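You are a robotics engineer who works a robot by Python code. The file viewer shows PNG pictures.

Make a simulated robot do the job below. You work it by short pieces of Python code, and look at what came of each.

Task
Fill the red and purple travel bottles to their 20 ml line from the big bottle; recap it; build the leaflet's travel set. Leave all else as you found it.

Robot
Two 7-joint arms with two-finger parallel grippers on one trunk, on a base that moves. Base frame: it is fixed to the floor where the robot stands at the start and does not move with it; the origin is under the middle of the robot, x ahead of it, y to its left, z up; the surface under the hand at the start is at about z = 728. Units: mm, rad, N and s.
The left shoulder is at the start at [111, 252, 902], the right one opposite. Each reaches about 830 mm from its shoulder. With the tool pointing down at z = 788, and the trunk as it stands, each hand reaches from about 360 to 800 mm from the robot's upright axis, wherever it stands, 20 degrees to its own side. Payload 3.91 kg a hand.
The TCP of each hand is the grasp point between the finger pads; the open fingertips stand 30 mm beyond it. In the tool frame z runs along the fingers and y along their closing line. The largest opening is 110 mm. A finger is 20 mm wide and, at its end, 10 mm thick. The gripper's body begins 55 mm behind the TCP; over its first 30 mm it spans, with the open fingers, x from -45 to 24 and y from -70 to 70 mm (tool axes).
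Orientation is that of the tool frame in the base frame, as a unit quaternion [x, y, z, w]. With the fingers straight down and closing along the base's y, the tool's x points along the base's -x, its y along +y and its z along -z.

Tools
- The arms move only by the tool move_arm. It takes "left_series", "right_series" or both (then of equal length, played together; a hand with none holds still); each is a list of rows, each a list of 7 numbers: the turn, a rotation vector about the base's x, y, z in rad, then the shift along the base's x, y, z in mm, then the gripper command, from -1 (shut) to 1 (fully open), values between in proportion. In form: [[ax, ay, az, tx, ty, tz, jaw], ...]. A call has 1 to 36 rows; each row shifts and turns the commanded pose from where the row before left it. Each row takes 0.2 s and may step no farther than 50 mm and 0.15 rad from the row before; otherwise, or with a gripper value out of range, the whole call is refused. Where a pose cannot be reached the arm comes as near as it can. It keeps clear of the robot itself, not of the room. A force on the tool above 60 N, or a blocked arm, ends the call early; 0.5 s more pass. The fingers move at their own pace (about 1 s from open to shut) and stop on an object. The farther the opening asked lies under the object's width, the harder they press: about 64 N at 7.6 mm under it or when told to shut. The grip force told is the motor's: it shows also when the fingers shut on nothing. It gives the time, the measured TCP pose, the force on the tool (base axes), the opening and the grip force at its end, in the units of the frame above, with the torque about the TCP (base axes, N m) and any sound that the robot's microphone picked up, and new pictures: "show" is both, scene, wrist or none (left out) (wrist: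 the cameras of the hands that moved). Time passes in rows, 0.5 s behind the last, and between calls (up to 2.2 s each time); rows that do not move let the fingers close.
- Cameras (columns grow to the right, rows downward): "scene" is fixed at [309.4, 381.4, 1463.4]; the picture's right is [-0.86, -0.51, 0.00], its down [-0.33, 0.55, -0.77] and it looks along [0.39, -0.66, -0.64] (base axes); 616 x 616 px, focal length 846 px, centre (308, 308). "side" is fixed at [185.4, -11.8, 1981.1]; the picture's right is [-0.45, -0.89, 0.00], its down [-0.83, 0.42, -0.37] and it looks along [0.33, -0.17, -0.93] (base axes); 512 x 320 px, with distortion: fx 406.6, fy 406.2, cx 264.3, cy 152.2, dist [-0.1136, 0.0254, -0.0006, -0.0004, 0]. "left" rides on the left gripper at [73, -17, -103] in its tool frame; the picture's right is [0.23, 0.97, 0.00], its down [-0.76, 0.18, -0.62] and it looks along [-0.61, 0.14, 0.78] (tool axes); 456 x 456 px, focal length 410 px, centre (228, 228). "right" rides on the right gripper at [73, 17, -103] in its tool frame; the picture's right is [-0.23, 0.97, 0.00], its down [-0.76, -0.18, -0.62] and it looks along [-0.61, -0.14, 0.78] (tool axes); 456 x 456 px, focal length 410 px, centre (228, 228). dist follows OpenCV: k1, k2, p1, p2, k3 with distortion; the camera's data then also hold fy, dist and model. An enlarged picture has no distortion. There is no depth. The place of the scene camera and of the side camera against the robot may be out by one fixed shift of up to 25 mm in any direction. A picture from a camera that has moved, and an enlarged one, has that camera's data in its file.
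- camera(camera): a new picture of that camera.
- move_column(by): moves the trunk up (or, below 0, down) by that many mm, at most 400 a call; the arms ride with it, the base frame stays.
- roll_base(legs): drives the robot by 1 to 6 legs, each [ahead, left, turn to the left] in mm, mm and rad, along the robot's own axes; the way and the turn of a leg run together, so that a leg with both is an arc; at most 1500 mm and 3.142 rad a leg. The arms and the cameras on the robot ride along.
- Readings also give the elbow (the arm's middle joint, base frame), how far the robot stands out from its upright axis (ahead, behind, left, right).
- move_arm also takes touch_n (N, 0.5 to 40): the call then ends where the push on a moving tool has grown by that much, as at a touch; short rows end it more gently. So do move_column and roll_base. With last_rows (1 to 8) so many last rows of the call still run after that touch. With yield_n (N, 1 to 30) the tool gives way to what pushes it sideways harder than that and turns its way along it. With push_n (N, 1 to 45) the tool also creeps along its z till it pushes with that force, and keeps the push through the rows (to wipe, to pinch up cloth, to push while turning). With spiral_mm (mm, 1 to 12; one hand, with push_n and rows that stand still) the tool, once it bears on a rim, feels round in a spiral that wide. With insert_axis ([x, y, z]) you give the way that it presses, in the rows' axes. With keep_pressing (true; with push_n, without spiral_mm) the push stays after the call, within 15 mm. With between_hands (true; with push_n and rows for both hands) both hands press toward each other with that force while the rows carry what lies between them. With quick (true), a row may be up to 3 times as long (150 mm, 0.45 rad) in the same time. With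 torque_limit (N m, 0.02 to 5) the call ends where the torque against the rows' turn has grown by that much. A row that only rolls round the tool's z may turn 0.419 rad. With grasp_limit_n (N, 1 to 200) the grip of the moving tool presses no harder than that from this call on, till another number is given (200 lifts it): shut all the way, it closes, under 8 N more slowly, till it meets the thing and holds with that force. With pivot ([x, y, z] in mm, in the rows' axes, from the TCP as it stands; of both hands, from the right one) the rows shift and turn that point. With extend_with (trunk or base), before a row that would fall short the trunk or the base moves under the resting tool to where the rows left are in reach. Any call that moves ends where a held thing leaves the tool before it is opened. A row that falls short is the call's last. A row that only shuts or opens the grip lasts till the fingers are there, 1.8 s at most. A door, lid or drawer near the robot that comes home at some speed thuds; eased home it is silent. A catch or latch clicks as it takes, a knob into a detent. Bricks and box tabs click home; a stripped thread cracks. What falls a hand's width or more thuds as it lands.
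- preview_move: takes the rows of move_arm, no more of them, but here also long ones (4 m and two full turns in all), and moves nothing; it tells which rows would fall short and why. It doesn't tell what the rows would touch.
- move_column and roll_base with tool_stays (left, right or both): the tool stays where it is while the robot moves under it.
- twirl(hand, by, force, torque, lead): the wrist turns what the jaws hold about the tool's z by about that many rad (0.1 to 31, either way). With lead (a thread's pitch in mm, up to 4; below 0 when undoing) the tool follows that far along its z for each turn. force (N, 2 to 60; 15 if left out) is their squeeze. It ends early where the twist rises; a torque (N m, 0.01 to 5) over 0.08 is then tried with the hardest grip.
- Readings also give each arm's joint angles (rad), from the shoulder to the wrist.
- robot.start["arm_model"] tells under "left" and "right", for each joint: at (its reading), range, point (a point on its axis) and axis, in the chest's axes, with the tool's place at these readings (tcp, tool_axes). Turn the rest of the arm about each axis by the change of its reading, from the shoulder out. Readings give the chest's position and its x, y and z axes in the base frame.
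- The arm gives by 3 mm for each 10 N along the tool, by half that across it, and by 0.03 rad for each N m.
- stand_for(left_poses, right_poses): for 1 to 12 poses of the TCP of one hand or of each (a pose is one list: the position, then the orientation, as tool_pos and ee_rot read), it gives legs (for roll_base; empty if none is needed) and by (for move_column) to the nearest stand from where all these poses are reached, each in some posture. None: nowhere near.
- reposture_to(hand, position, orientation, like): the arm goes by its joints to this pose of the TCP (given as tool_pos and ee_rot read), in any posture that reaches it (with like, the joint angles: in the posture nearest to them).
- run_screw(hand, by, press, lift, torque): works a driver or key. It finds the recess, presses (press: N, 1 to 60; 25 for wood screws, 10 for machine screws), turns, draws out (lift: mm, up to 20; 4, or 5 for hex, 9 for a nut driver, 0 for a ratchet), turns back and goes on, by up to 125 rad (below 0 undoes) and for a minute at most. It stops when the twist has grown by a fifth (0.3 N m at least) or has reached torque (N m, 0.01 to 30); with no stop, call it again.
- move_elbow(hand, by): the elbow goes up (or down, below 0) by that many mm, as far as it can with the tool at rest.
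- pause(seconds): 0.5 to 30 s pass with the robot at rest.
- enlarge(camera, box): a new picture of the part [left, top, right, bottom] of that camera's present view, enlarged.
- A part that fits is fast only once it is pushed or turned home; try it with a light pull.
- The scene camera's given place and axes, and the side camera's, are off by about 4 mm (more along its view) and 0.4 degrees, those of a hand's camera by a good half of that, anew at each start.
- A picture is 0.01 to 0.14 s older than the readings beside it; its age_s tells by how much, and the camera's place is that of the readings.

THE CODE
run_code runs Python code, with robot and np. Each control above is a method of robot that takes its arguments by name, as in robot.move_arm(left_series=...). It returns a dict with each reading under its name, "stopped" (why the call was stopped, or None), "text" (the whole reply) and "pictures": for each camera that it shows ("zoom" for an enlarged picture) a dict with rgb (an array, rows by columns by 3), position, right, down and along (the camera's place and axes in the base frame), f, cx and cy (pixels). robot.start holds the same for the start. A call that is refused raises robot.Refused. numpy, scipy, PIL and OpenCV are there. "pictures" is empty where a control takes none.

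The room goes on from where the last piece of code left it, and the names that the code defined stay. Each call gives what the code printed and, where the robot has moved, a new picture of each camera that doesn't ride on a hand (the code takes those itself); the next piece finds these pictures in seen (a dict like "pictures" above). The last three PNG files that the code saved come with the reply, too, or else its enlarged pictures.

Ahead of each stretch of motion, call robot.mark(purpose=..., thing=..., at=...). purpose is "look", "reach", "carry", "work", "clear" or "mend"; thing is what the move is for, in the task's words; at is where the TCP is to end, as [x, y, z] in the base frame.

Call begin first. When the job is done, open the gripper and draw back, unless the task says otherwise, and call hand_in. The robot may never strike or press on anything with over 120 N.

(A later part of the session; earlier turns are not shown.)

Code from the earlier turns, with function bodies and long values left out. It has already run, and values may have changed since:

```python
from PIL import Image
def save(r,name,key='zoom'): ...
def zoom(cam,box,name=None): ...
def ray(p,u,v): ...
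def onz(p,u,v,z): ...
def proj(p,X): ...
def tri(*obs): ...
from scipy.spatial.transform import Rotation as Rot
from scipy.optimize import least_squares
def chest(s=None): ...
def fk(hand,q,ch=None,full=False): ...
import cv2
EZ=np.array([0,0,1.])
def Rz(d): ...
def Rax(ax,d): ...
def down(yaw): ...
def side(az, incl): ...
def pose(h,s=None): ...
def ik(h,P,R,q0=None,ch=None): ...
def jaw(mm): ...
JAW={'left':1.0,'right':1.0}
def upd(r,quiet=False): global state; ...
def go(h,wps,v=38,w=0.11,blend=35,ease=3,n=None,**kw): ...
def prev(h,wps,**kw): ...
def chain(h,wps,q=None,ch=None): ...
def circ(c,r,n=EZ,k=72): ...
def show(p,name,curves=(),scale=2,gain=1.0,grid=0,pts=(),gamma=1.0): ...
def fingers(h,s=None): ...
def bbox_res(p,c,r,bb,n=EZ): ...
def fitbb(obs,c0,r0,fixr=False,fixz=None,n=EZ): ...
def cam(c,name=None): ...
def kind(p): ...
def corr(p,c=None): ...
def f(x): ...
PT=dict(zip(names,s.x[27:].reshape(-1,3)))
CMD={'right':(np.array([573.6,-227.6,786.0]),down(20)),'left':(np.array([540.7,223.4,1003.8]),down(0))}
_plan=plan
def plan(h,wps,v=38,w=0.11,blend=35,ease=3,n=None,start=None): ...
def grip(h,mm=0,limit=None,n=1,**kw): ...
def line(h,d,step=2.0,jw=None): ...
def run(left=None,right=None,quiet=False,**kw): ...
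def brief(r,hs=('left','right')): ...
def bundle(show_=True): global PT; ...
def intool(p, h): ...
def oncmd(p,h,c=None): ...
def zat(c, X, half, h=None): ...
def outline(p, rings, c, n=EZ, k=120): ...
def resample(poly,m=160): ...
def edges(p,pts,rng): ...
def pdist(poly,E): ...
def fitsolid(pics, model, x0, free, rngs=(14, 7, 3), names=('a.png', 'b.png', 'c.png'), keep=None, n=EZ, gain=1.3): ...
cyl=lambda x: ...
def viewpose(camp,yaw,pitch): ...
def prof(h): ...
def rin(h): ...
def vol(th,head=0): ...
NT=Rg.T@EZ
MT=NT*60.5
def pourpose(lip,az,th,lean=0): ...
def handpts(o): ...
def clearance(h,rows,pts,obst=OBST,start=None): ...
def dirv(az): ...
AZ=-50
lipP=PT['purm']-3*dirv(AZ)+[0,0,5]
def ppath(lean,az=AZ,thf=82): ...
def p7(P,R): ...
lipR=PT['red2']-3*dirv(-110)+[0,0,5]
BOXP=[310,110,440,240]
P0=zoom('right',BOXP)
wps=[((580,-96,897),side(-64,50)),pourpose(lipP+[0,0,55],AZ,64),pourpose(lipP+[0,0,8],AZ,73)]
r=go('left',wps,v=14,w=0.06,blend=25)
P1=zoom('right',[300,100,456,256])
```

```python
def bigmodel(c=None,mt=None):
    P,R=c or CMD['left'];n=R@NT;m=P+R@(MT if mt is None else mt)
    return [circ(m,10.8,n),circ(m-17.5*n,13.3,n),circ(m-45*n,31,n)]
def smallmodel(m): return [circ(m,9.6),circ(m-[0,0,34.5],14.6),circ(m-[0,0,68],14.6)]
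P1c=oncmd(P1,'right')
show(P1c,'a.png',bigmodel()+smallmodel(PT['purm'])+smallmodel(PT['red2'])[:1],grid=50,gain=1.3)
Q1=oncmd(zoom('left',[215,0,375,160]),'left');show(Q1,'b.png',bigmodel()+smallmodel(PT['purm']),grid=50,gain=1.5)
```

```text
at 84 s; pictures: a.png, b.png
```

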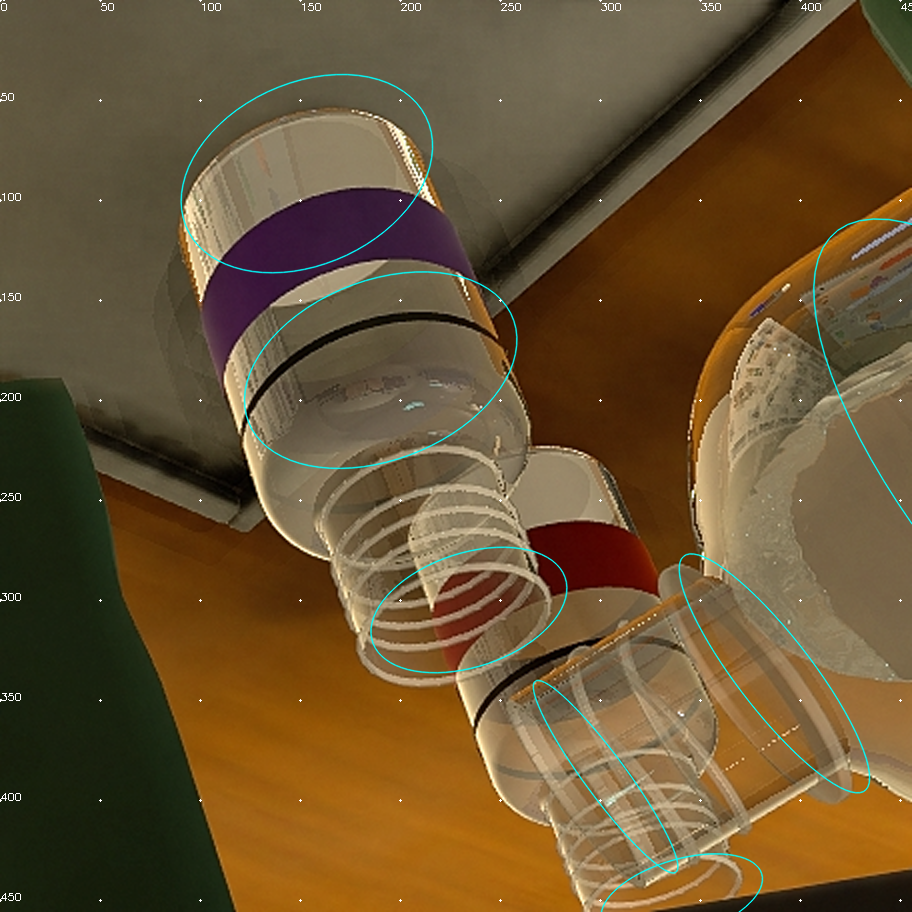

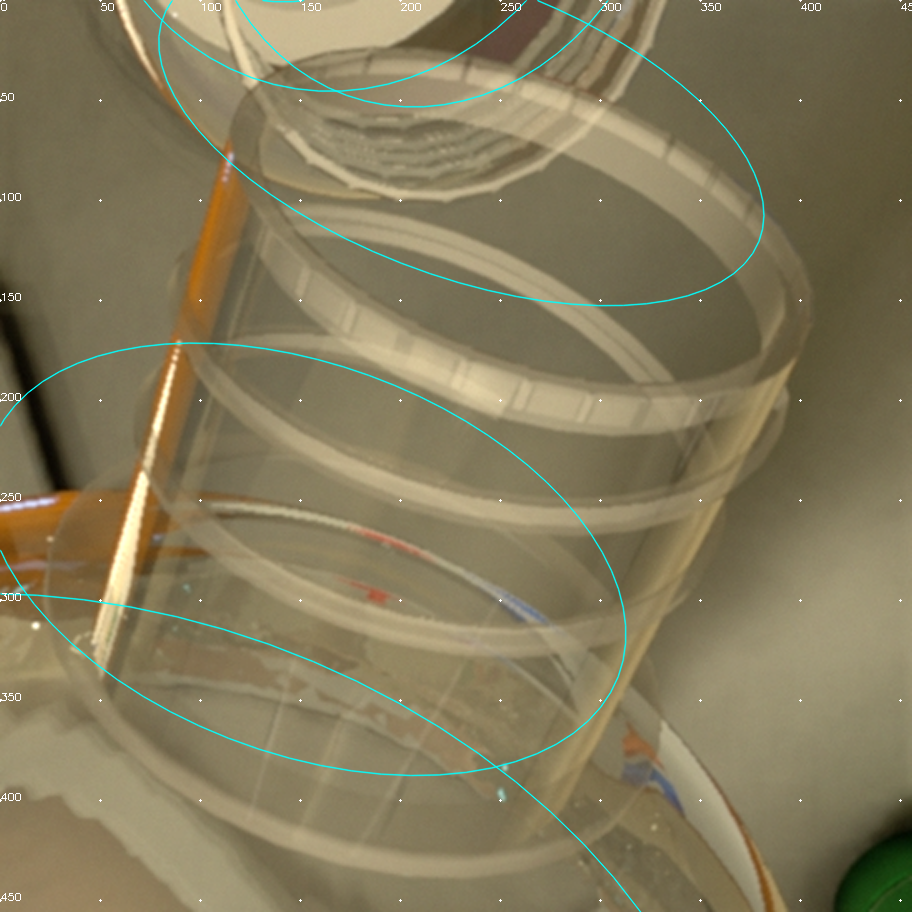

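```python
lipP=PT['purm']-4*dirv(AZ)+[0,0,4.5]-1.0*CMD['left'][1][:,1]
robot.mark(purpose='work',thing='purple travel bottle',at=pourpose(lipP,AZ,80)[0].tolist())
r=go('left',[pourpose(lipP,AZ,77.5)],n=8)
def look(box=[320,120,450,250],name='a.png',curves=()):
    p=oncmd(zoom('right',box),'right');im=cv2.resize(np.clip(p['rgb']*1.5,0,255).astype(np.uint8)[::-1,::-1],None,fx=2,fy=2,interpolation=cv2.INTER_CUBIC);Image.fromarray(im).save(name);return p
P2=look();Q2=oncmd(zoom('left',[170,0,390,220]),'left');show(Q2,'b.png',gain=1.4)
```

```text
t=86.4 left pos [ 550.3 -121.3  805.5] cmd [ 550.  -121.1  803.9] rot err deg [0.15, 0.09, 0.3] F [0.1, -0.6, -1.4] T [-0.02, -0.03, -0.01] open 60.7 grip 50.5 q [2.67, 0.13, -1.82, 1.37, -1.14, 1.5, 0.52]
at 87 s; pictures: scene, side, a.png, b.png
```

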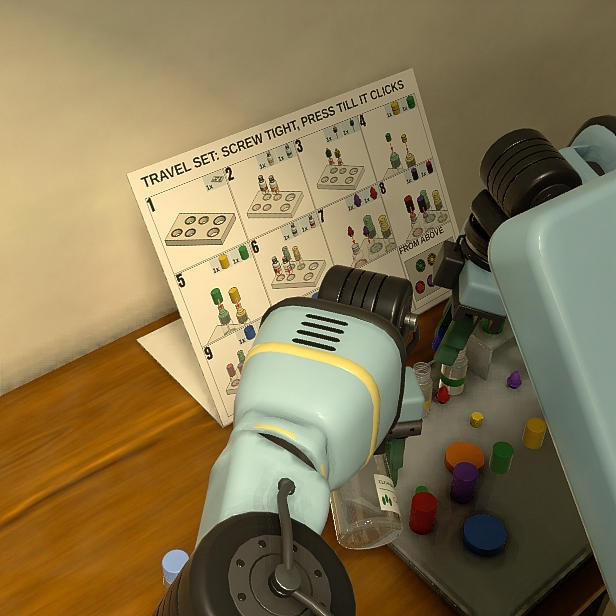

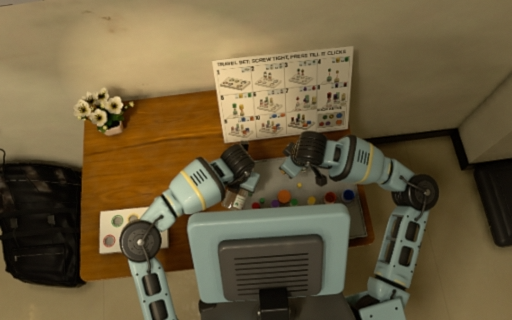

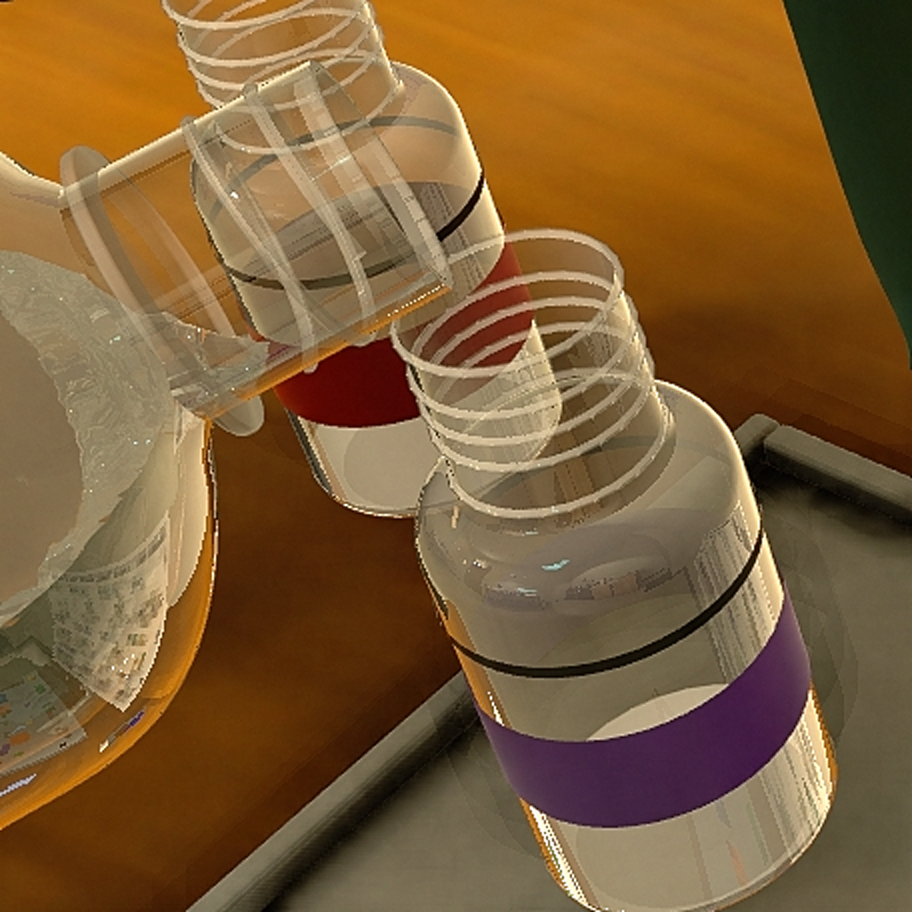

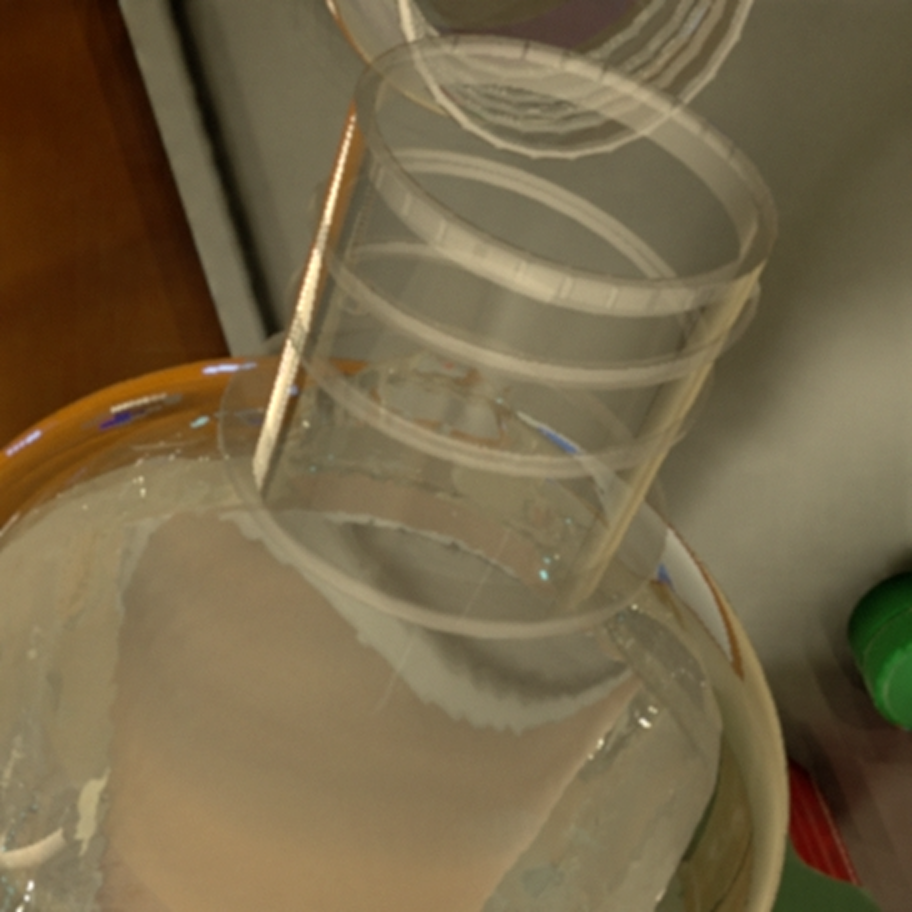

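```python
lipP=lipP+1.0*dirv(AZ)
def tilt(lip,az,th,n=5,hold=6,lean=0):
    rows=plan('left',[pourpose(lip,az,th,lean)],n=n,ease=1)+[[0]*6+[JAW['left']] for _ in range(hold)]
    r=run(left=rows,quiet=True);Rm=pose('left')[1];print('t',r['clock'],'tilt read',round(np.degrees(np.arccos((Rm@NT)[2])),2),r['stopped'],[l for l in r['text'].split('\n') if 'sound' in l or 'heard' in l]);return r
r=tilt(lipP,AZ,80.2)
P3=look(box=[315,110,455,250]);Q3=oncmd(zoom('left',[170,0,390,220]),'left');show(Q3,'b.png',gain=1.4)
```

```text
t 89.5 tilt read 80.33 None []
at 91 s; pictures: scene, side, a.png, b.png
```

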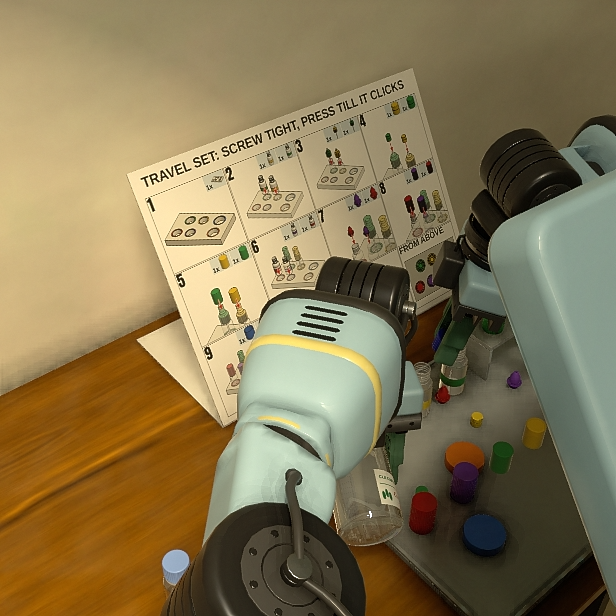

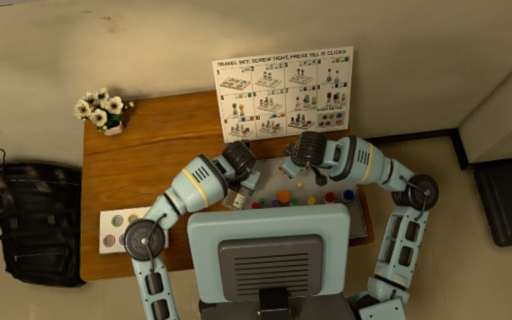

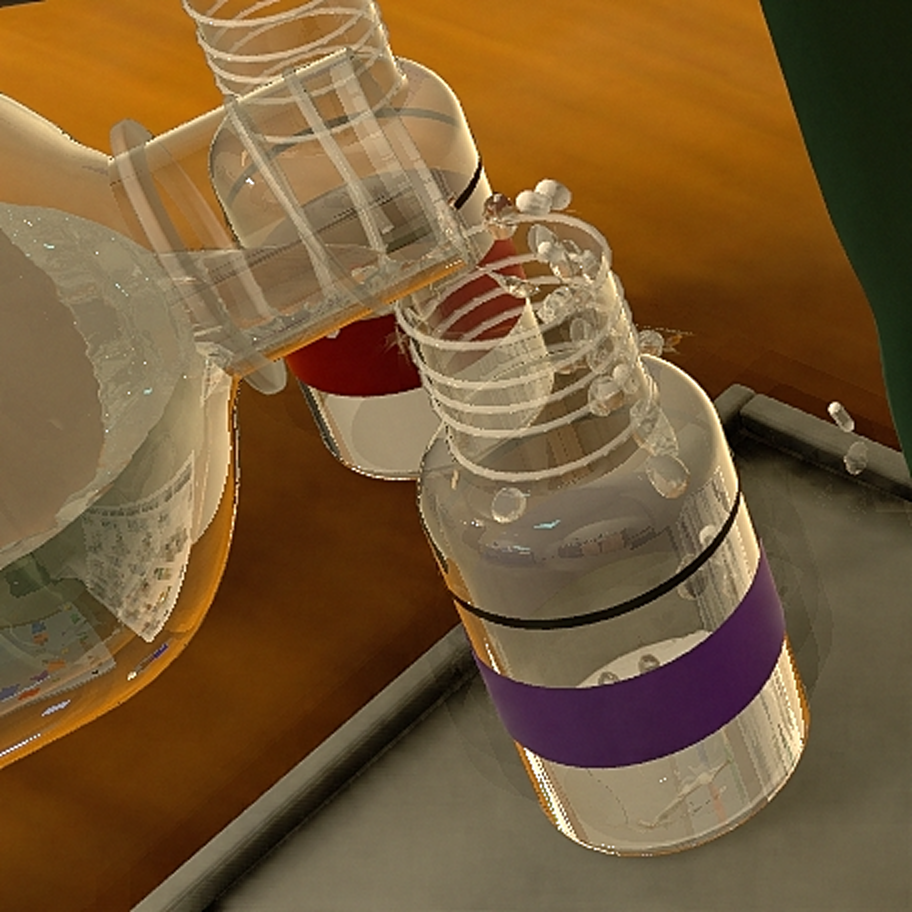

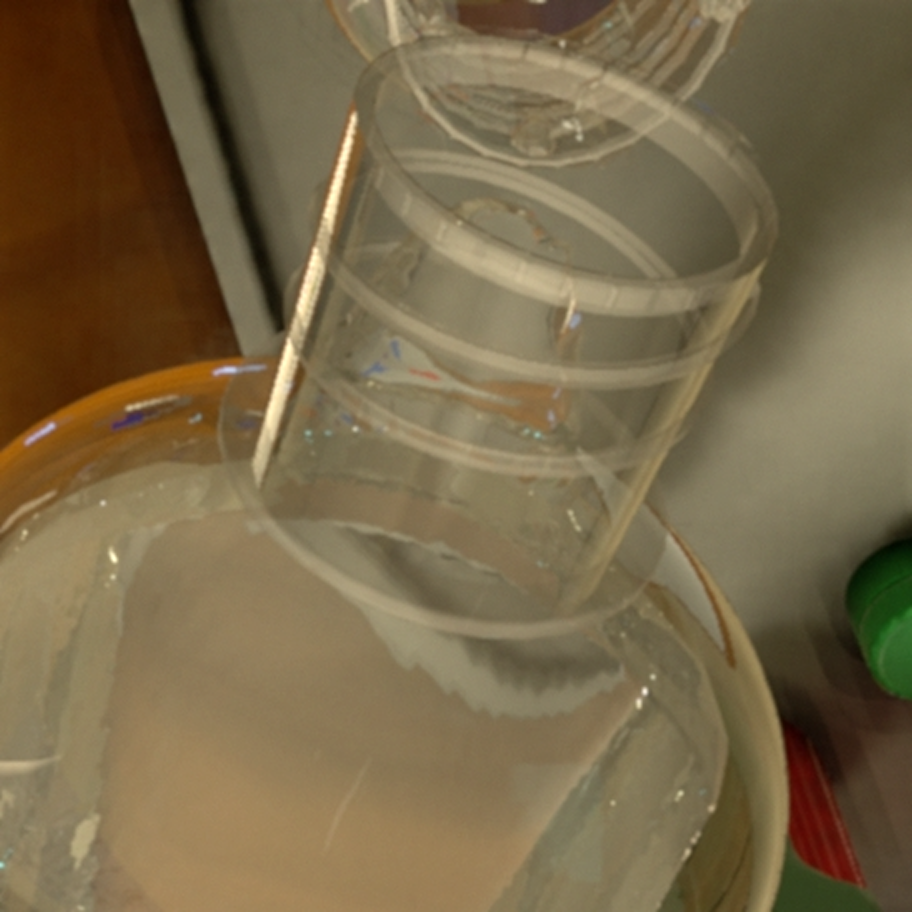

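```python
P4=look(box=[315,110,455,250]);P5=look(box=[335,165,415,245],name='b.png');P6=look(box=[280,60,456,236],name='c.png')
```

```text
at 96 s; pictures: a.png, b.png, c.png
```

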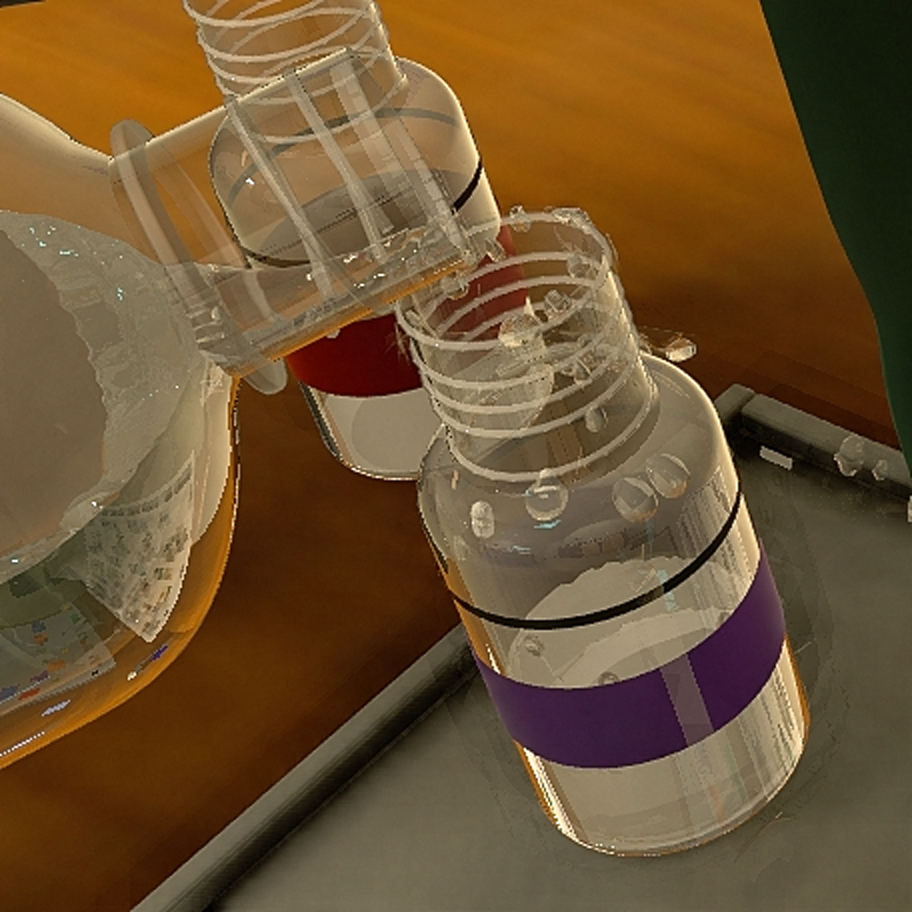

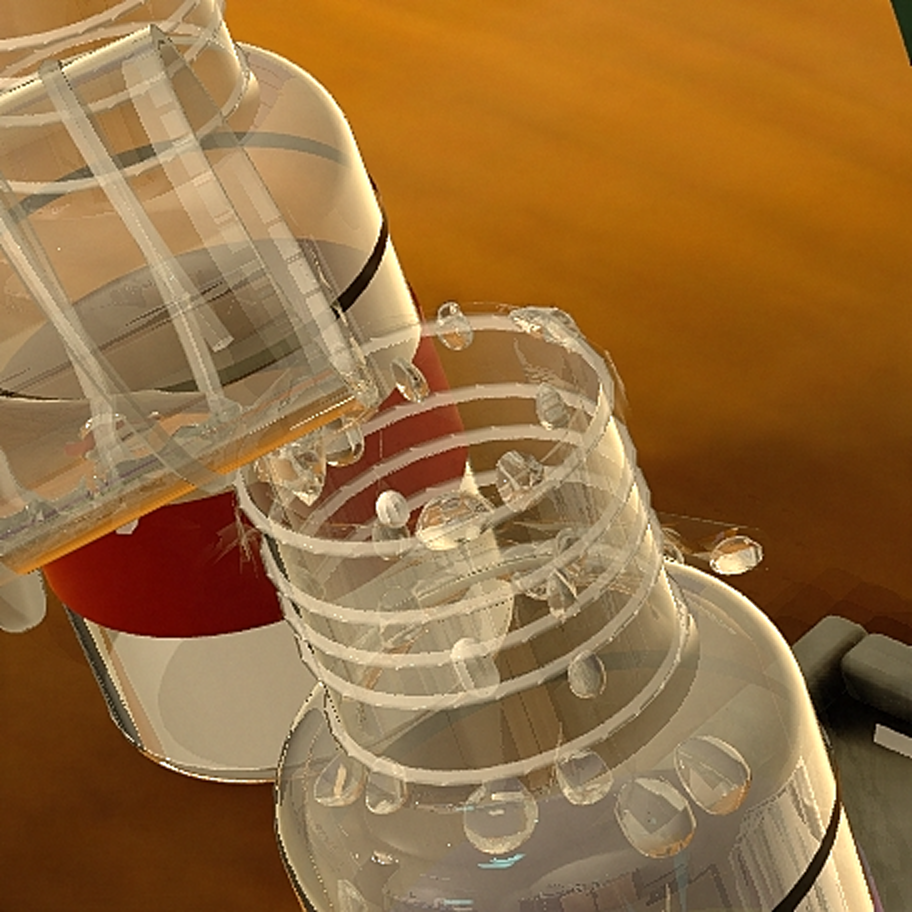

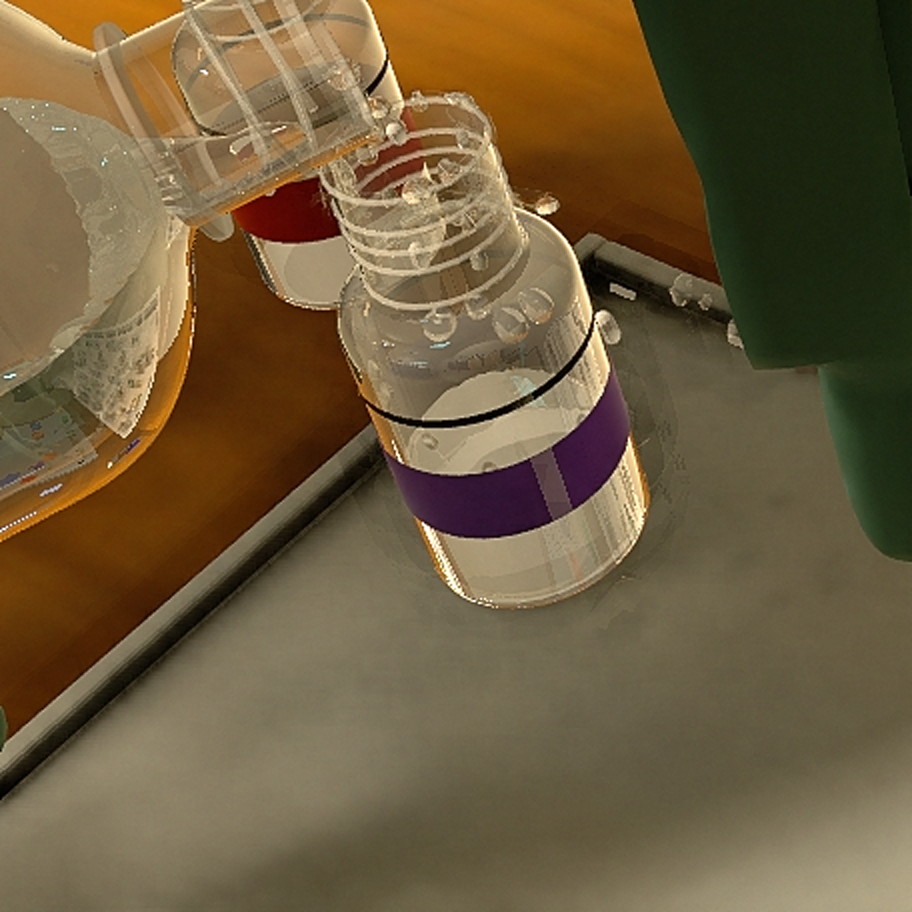

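```python
P7=look(box=[315,110,455,250]);P8=look(box=[290,110,370,190],name='b.png')
```

```text
at 99 s; pictures: a.png, b.png
```

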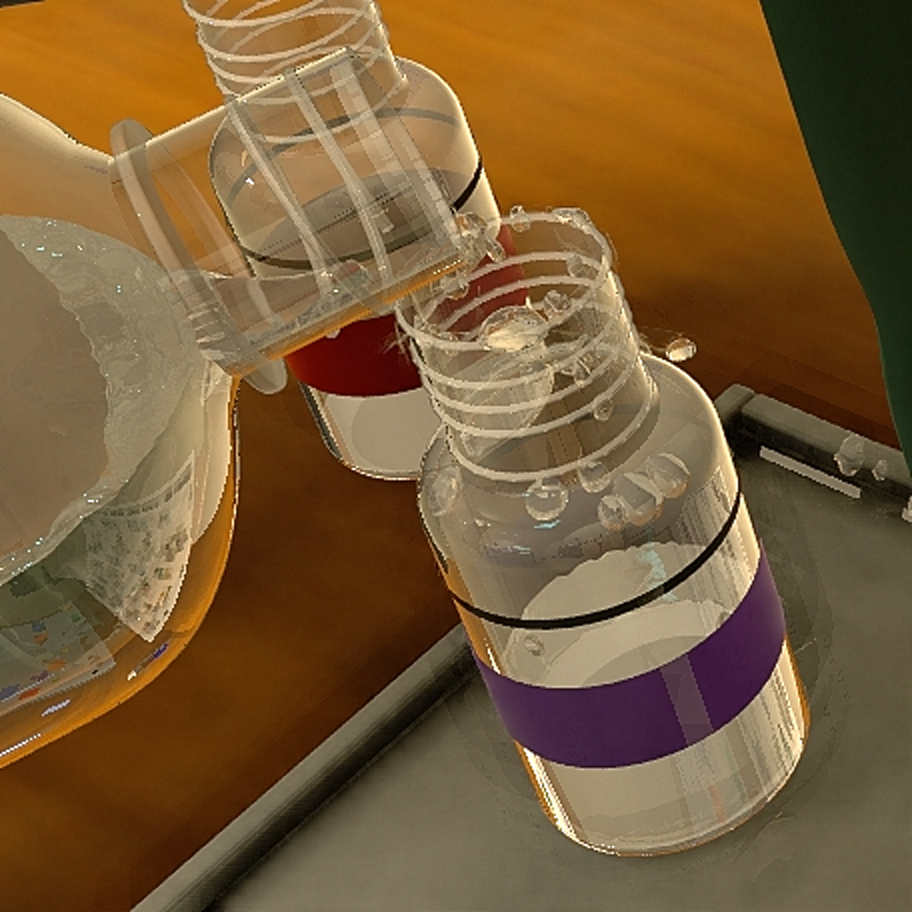

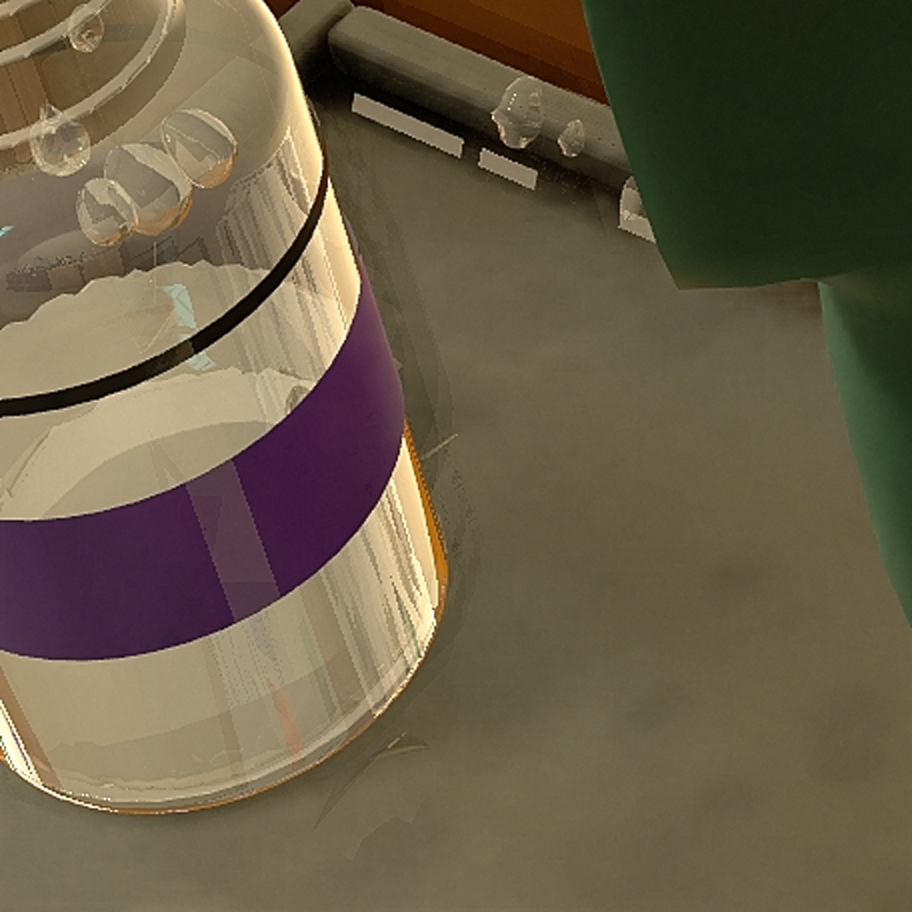

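```python
lipP=lipP-0.8*dirv(AZ)
r=tilt(lipP,AZ,80.7,n=22,hold=0)
P9=look(box=[315,110,455,250]);P10=look(box=[335,165,415,245],name='b.png')
```

```text
t 104.0 tilt read 80.64 None []
at 104 s; pictures: scene, side, a.png, b.png
```

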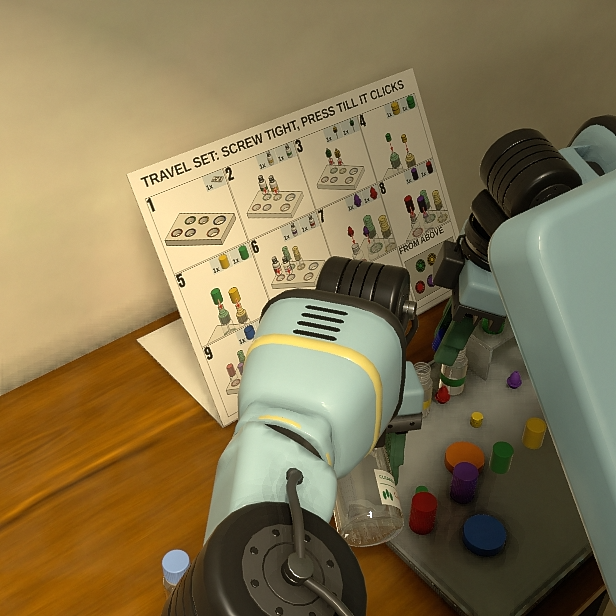

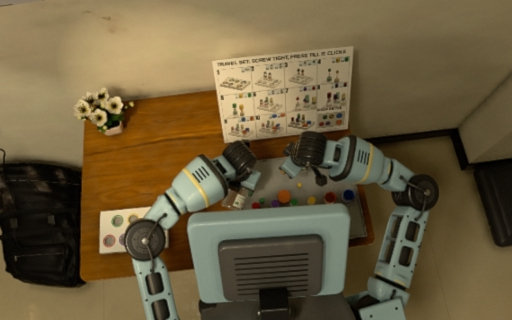

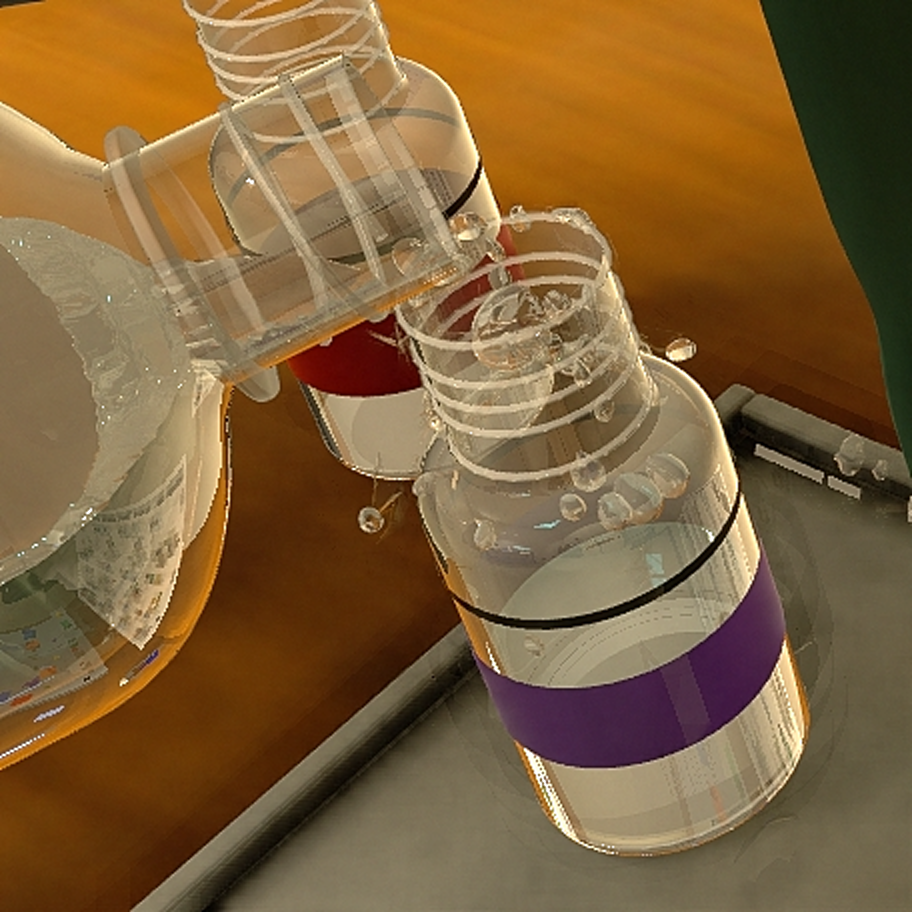

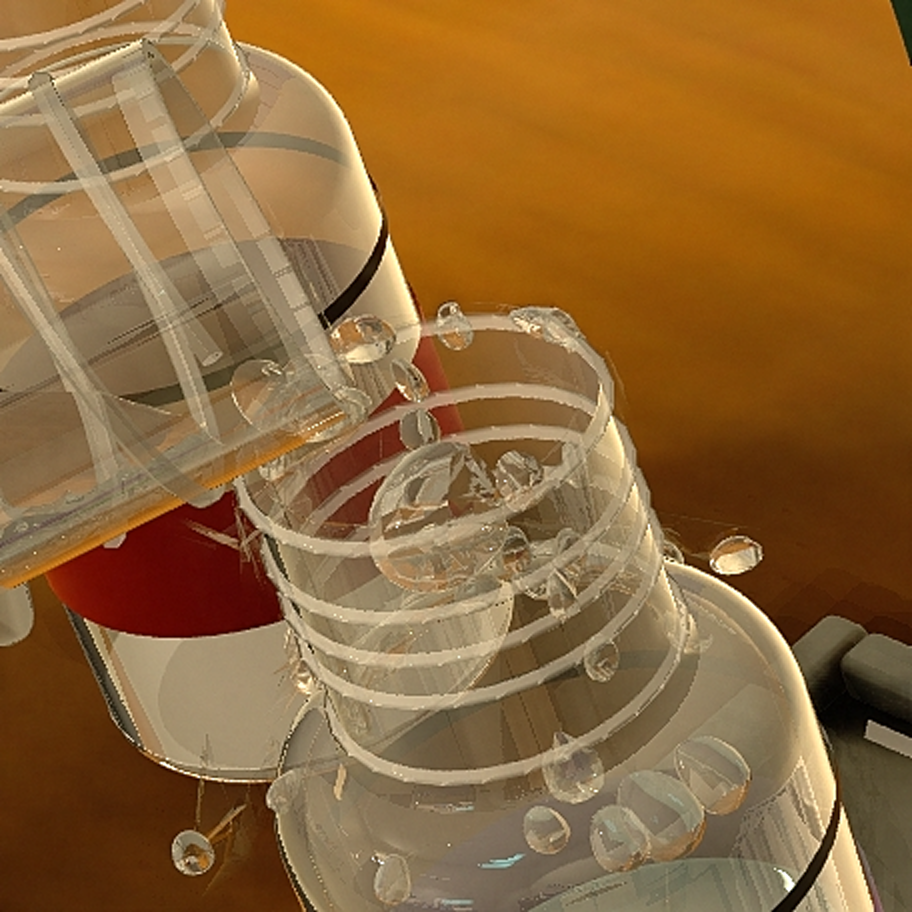

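```python
Q4=oncmd(zoom('left',[225,0,375,150]),'left');show(Q4,'b.png',grid=50,gain=1.5)
P11=look(box=[315,110,455,250]);P12=oncmd(zoom('right',[345,170,425,250]),'right');show(P12,'c.png',grid=50,gain=1.4)
```

```text
at 104 s; pictures: b.png, a.png, c.png
```

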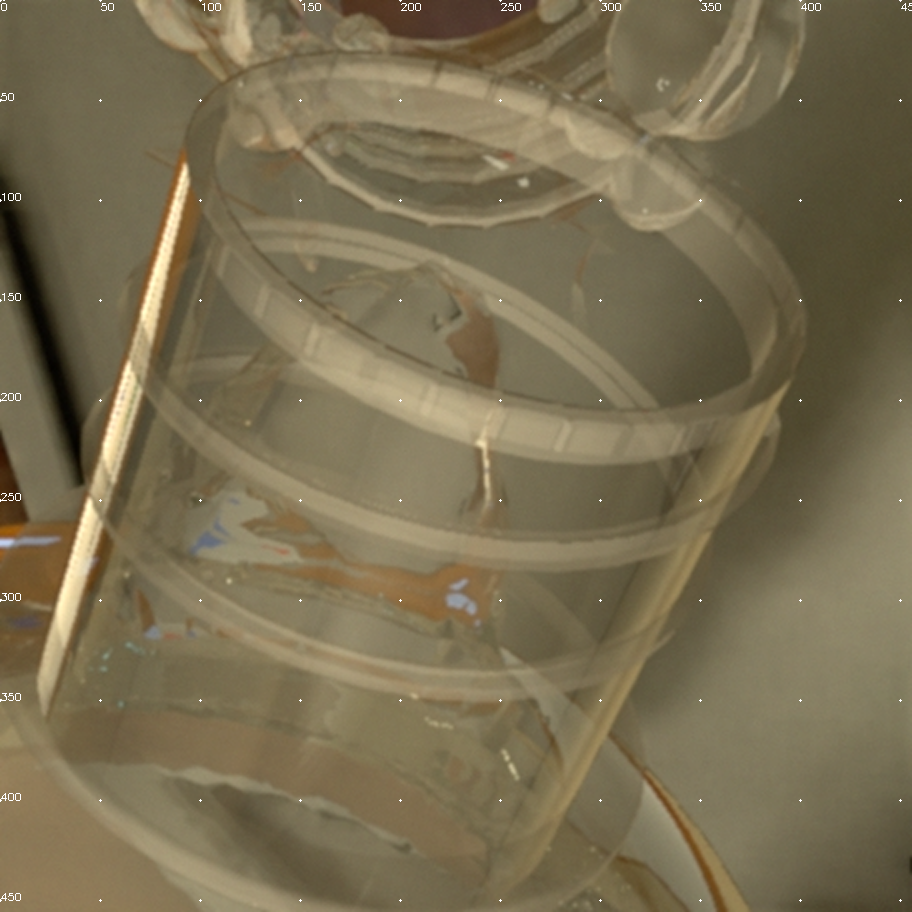

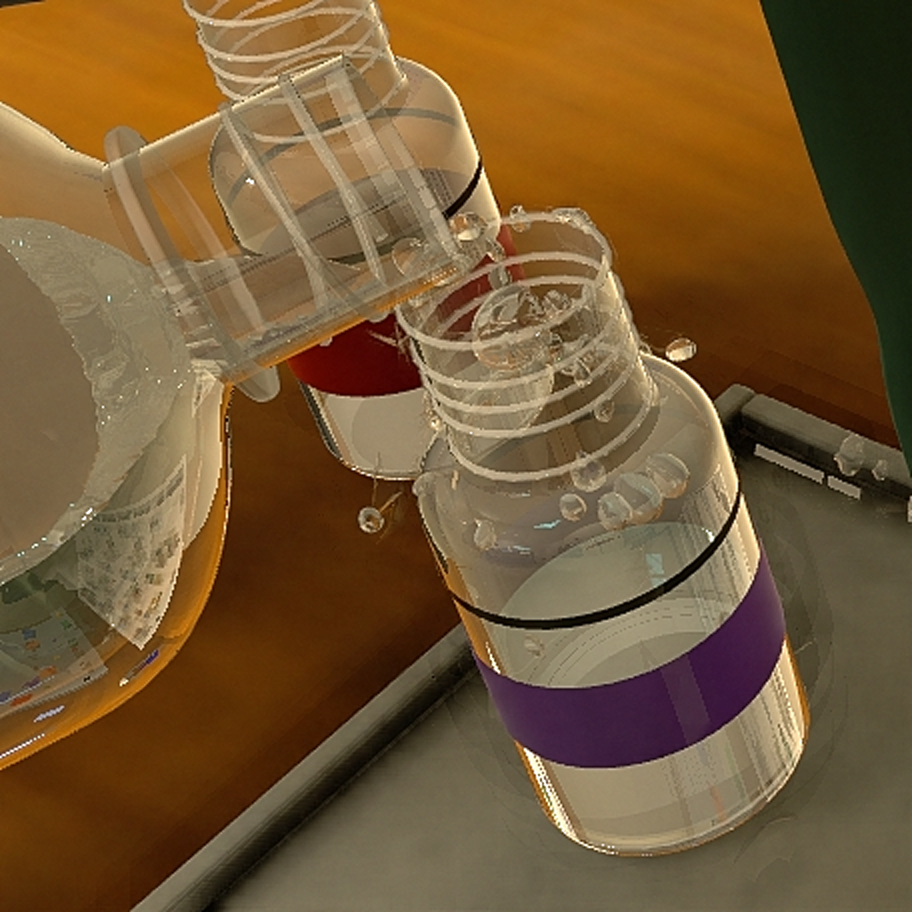

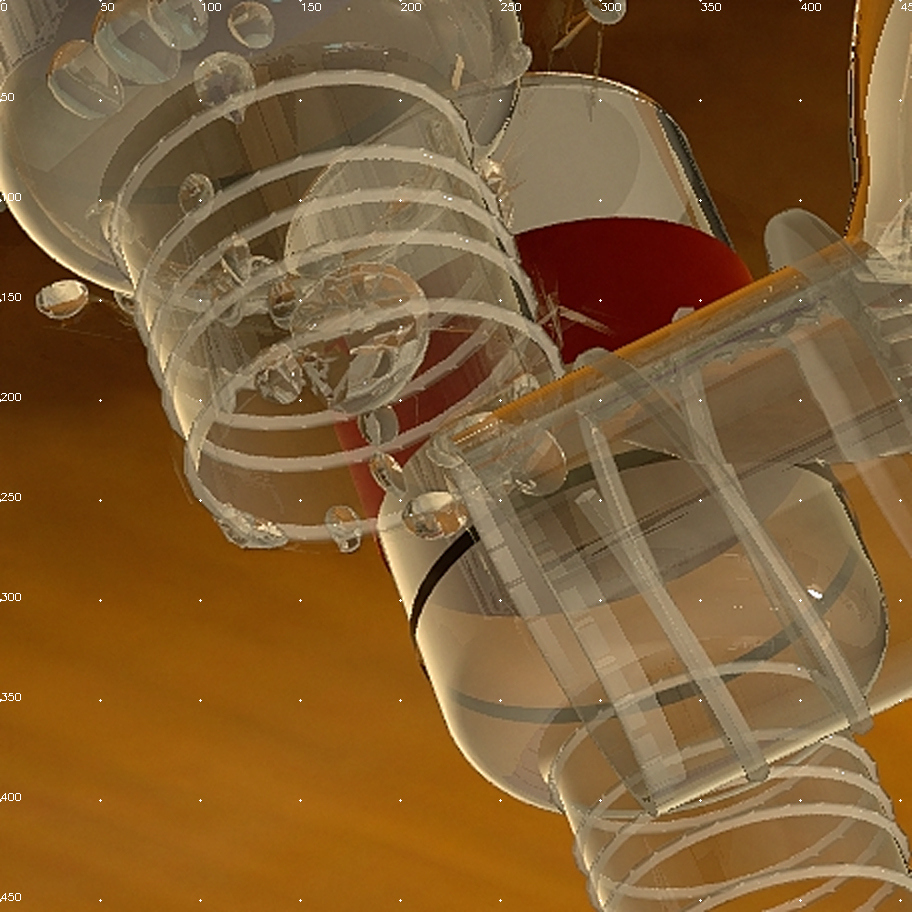

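```python
def fitpts(p,pts,c0,r,n=EZ,fixz=None):
    pts=np.array(pts,float)
    def f(c):
        uv=proj(p,circ(c,r,n,361));d=np.sqrt(((pts[:,None]-uv[None])**2).sum(2).min(1))
        return np.r_[d,0 if fixz is None else 100*(c[2]-fixz)]
    s=least_squares(f,np.array(c0,float),x_scale=1,diff_step=1e-4);return s.x,np.round(s.fun,1)
def fitpts(p,pts,c0,r,n=EZ,fixz=None):
    pts=np.array(pts,float);n=np.array(n,float)
    def f(c):
        out=[]
        for u,v in pts:
            o,d=ray(p,u,v);X=o+d*((c-o)@n)/(d@n);out.append(np.linalg.norm(X-c)-r)
        return np.r_[out,0 if fixz is None else 100*(c[2]-fixz)]
    s=least_squares(f,np.array(c0,float));return s.x,np.round(s.fun,2).tolist()
PL,RL=CMD['left'];nb=RL@NT
mb=np.array(fitbb([(Q4,(93,402,25,None))],PL+RL@MT,10.8,fixr=True,n=nb)[0][:3])
up=np.cross(nb,np.cross(EZ,nb));up/=np.linalg.norm(up);lipm=mb-10.8*up
for dz in(2,4):
    c,res=fitpts(Q4,[(148,76),(188,106),(228,113.5),(272,109),(303,96),(355,58),(381,10),(112,12)],PT['purm'],9.6,fixz=lipm[2]-dz);d=lipm-c;print('along',d@dirv(AZ),'lateral(+tool y)',d@RL[:,1],res)
P12c=P12
c=np.array(fitbb([(P12,(92,281,149.5,271))],PT['purm'],9.6,fixr=True)[0][:3]);print(c)
o,d=ray(P12,226,221)
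for lat in(-2,0,2):
    t=((c+lat*RL[:,1]-o)@RL[:,1])/(d@RL[:,1]);X=o+t*d-c;print('lat',lat,'along',X@dirv(AZ),'height',X[2])
```

```text
along -3.332766669187391 lateral(+tool y) 0.24863559570338853 [0.01, 0.0, -0.17, -0.12, -0.09, 0.35, 0.24, 0.45, 0.0]
along -2.687365122828929 lateral(+tool y) -0.21987320743490307 [0.05, -0.01, -0.21, -0.16, -0.11, 0.41, 0.38, 0.61, 0.0]
[ 593.5 -172.3  802.1]
lat -2 along -3.353819344101973 height 1.321968892638779
lat 0 along -3.3576506716265353 height 2.7652493066437955
lat 2 along -3.361481999150982 height 4.2085297206486985
at 104 s; pictures: none, as the robot has not moved
```

```python
def showflip(p,name,curves=(),gain=1.5,scale=2):
    im=cv2.resize(np.clip(p['rgb']*gain,0,255).astype(np.uint8),None,fx=scale,fy=scale,interpolation=cv2.INTER_CUBIC)
    for c in curves:
        uv=proj(p,c)*scale-.5
        for q in uv[::2]: cv2.circle(im,(int(round(q[0])),int(round(q[1]))),1,(0,255,255),-1)
    Image.fromarray(im[::-1,::-1]).save(name)
def unflip(pts): return (912-np.array(pts,float))/2
cp=c.copy()
ln,res=fitpts(P11,unflip([(456,598),(490,617),(545,625),(600,617),(650,597),(700,560),(730,522)]),cp-[0,0,30],14.6);print(ln-cp,res)
lv,res=fitpts(P11,unflip([(505,605),(540,566),(590,537),(650,522),(700,526)]),cp-[0,0,48],13.6);print(lv-cp,res)
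bt,res=fitpts(P11,unflip([(570,838),(620,854),(680,848),(750,815),(795,770)]),cp-[0,0,66],14.4);print(bt-cp,res)
showflip(P11,'a.png',[circ(cp-[0,0,30.5],14.6),circ(cp-[0,0,49],13.6),circ(cp-[0,0,66],14.4)])
```

```text
[  0.5   0.6 -30.9] [0.01, -0.04, 0.0, 0.06, 0.02, -0.11, 0.05, 0.0]
[  4.2   3.6 -50.3] [0.0, 0.0, -0.02, 0.02, -0.01, 0.0]
[ -1.7  -1.4 -62.1] [-0.04, 0.07, 0.0, -0.06, 0.03, 0.0]
at 104 s; pictures: a.png
```

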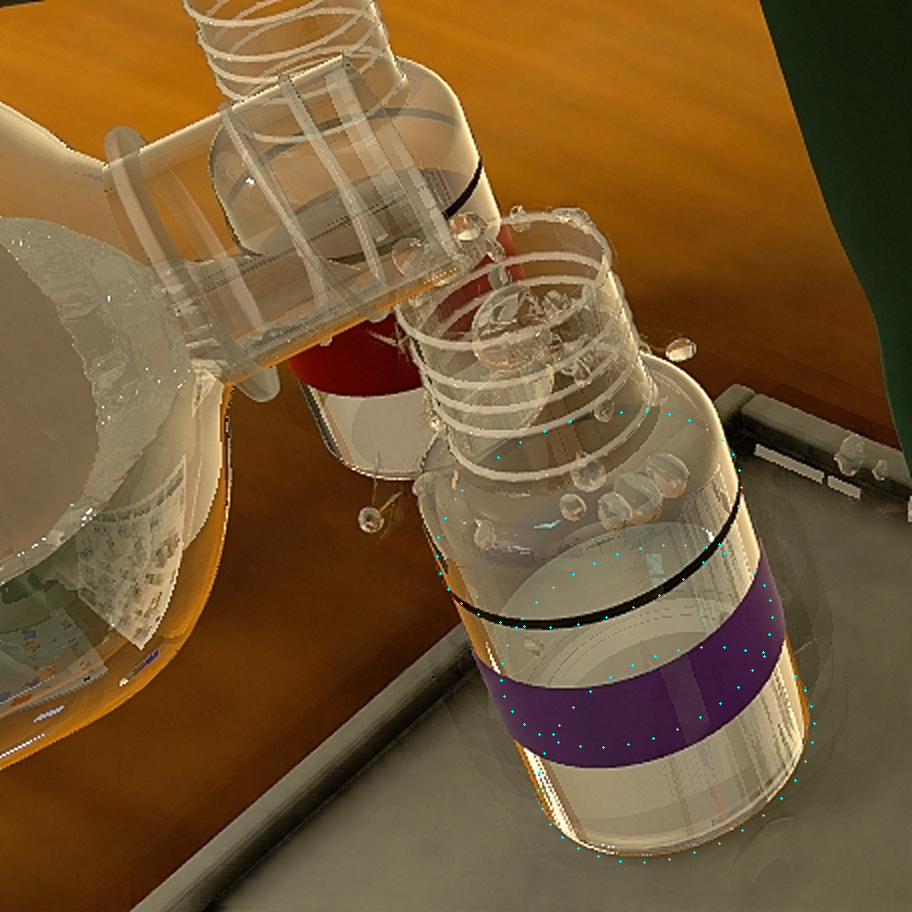

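```python
lipP=lipP+1.3*dirv(AZ)+[0,0,0.2]
rows=plan('left',[pourpose(lipP,AZ,80.7)],n=3,ease=1);run(left=rows,quiet=True) if False else None
r=run(left=plan('left',[pourpose(lipP,AZ,80.8)],n=3,ease=0)+_plan('left',[pourpose(lipP,AZ,81.5)],n=12,ease=1,start=pourpose(lipP,AZ,80.8)),quiet=True)
P13=look(box=[315,110,455,250],name='b.png')
r=upd(robot.pause(seconds=3),True)
P14=look(box=[315,110,455,250]);showflip(P14,'a.png',[circ(cp-[0,0,30.5],13.7)]);print(np.degrees(np.arccos((pose('left')[1]@NT)[2])))
```

```text
81.56469438109274
at 112 s; pictures: scene, side, b.png, a.png
```

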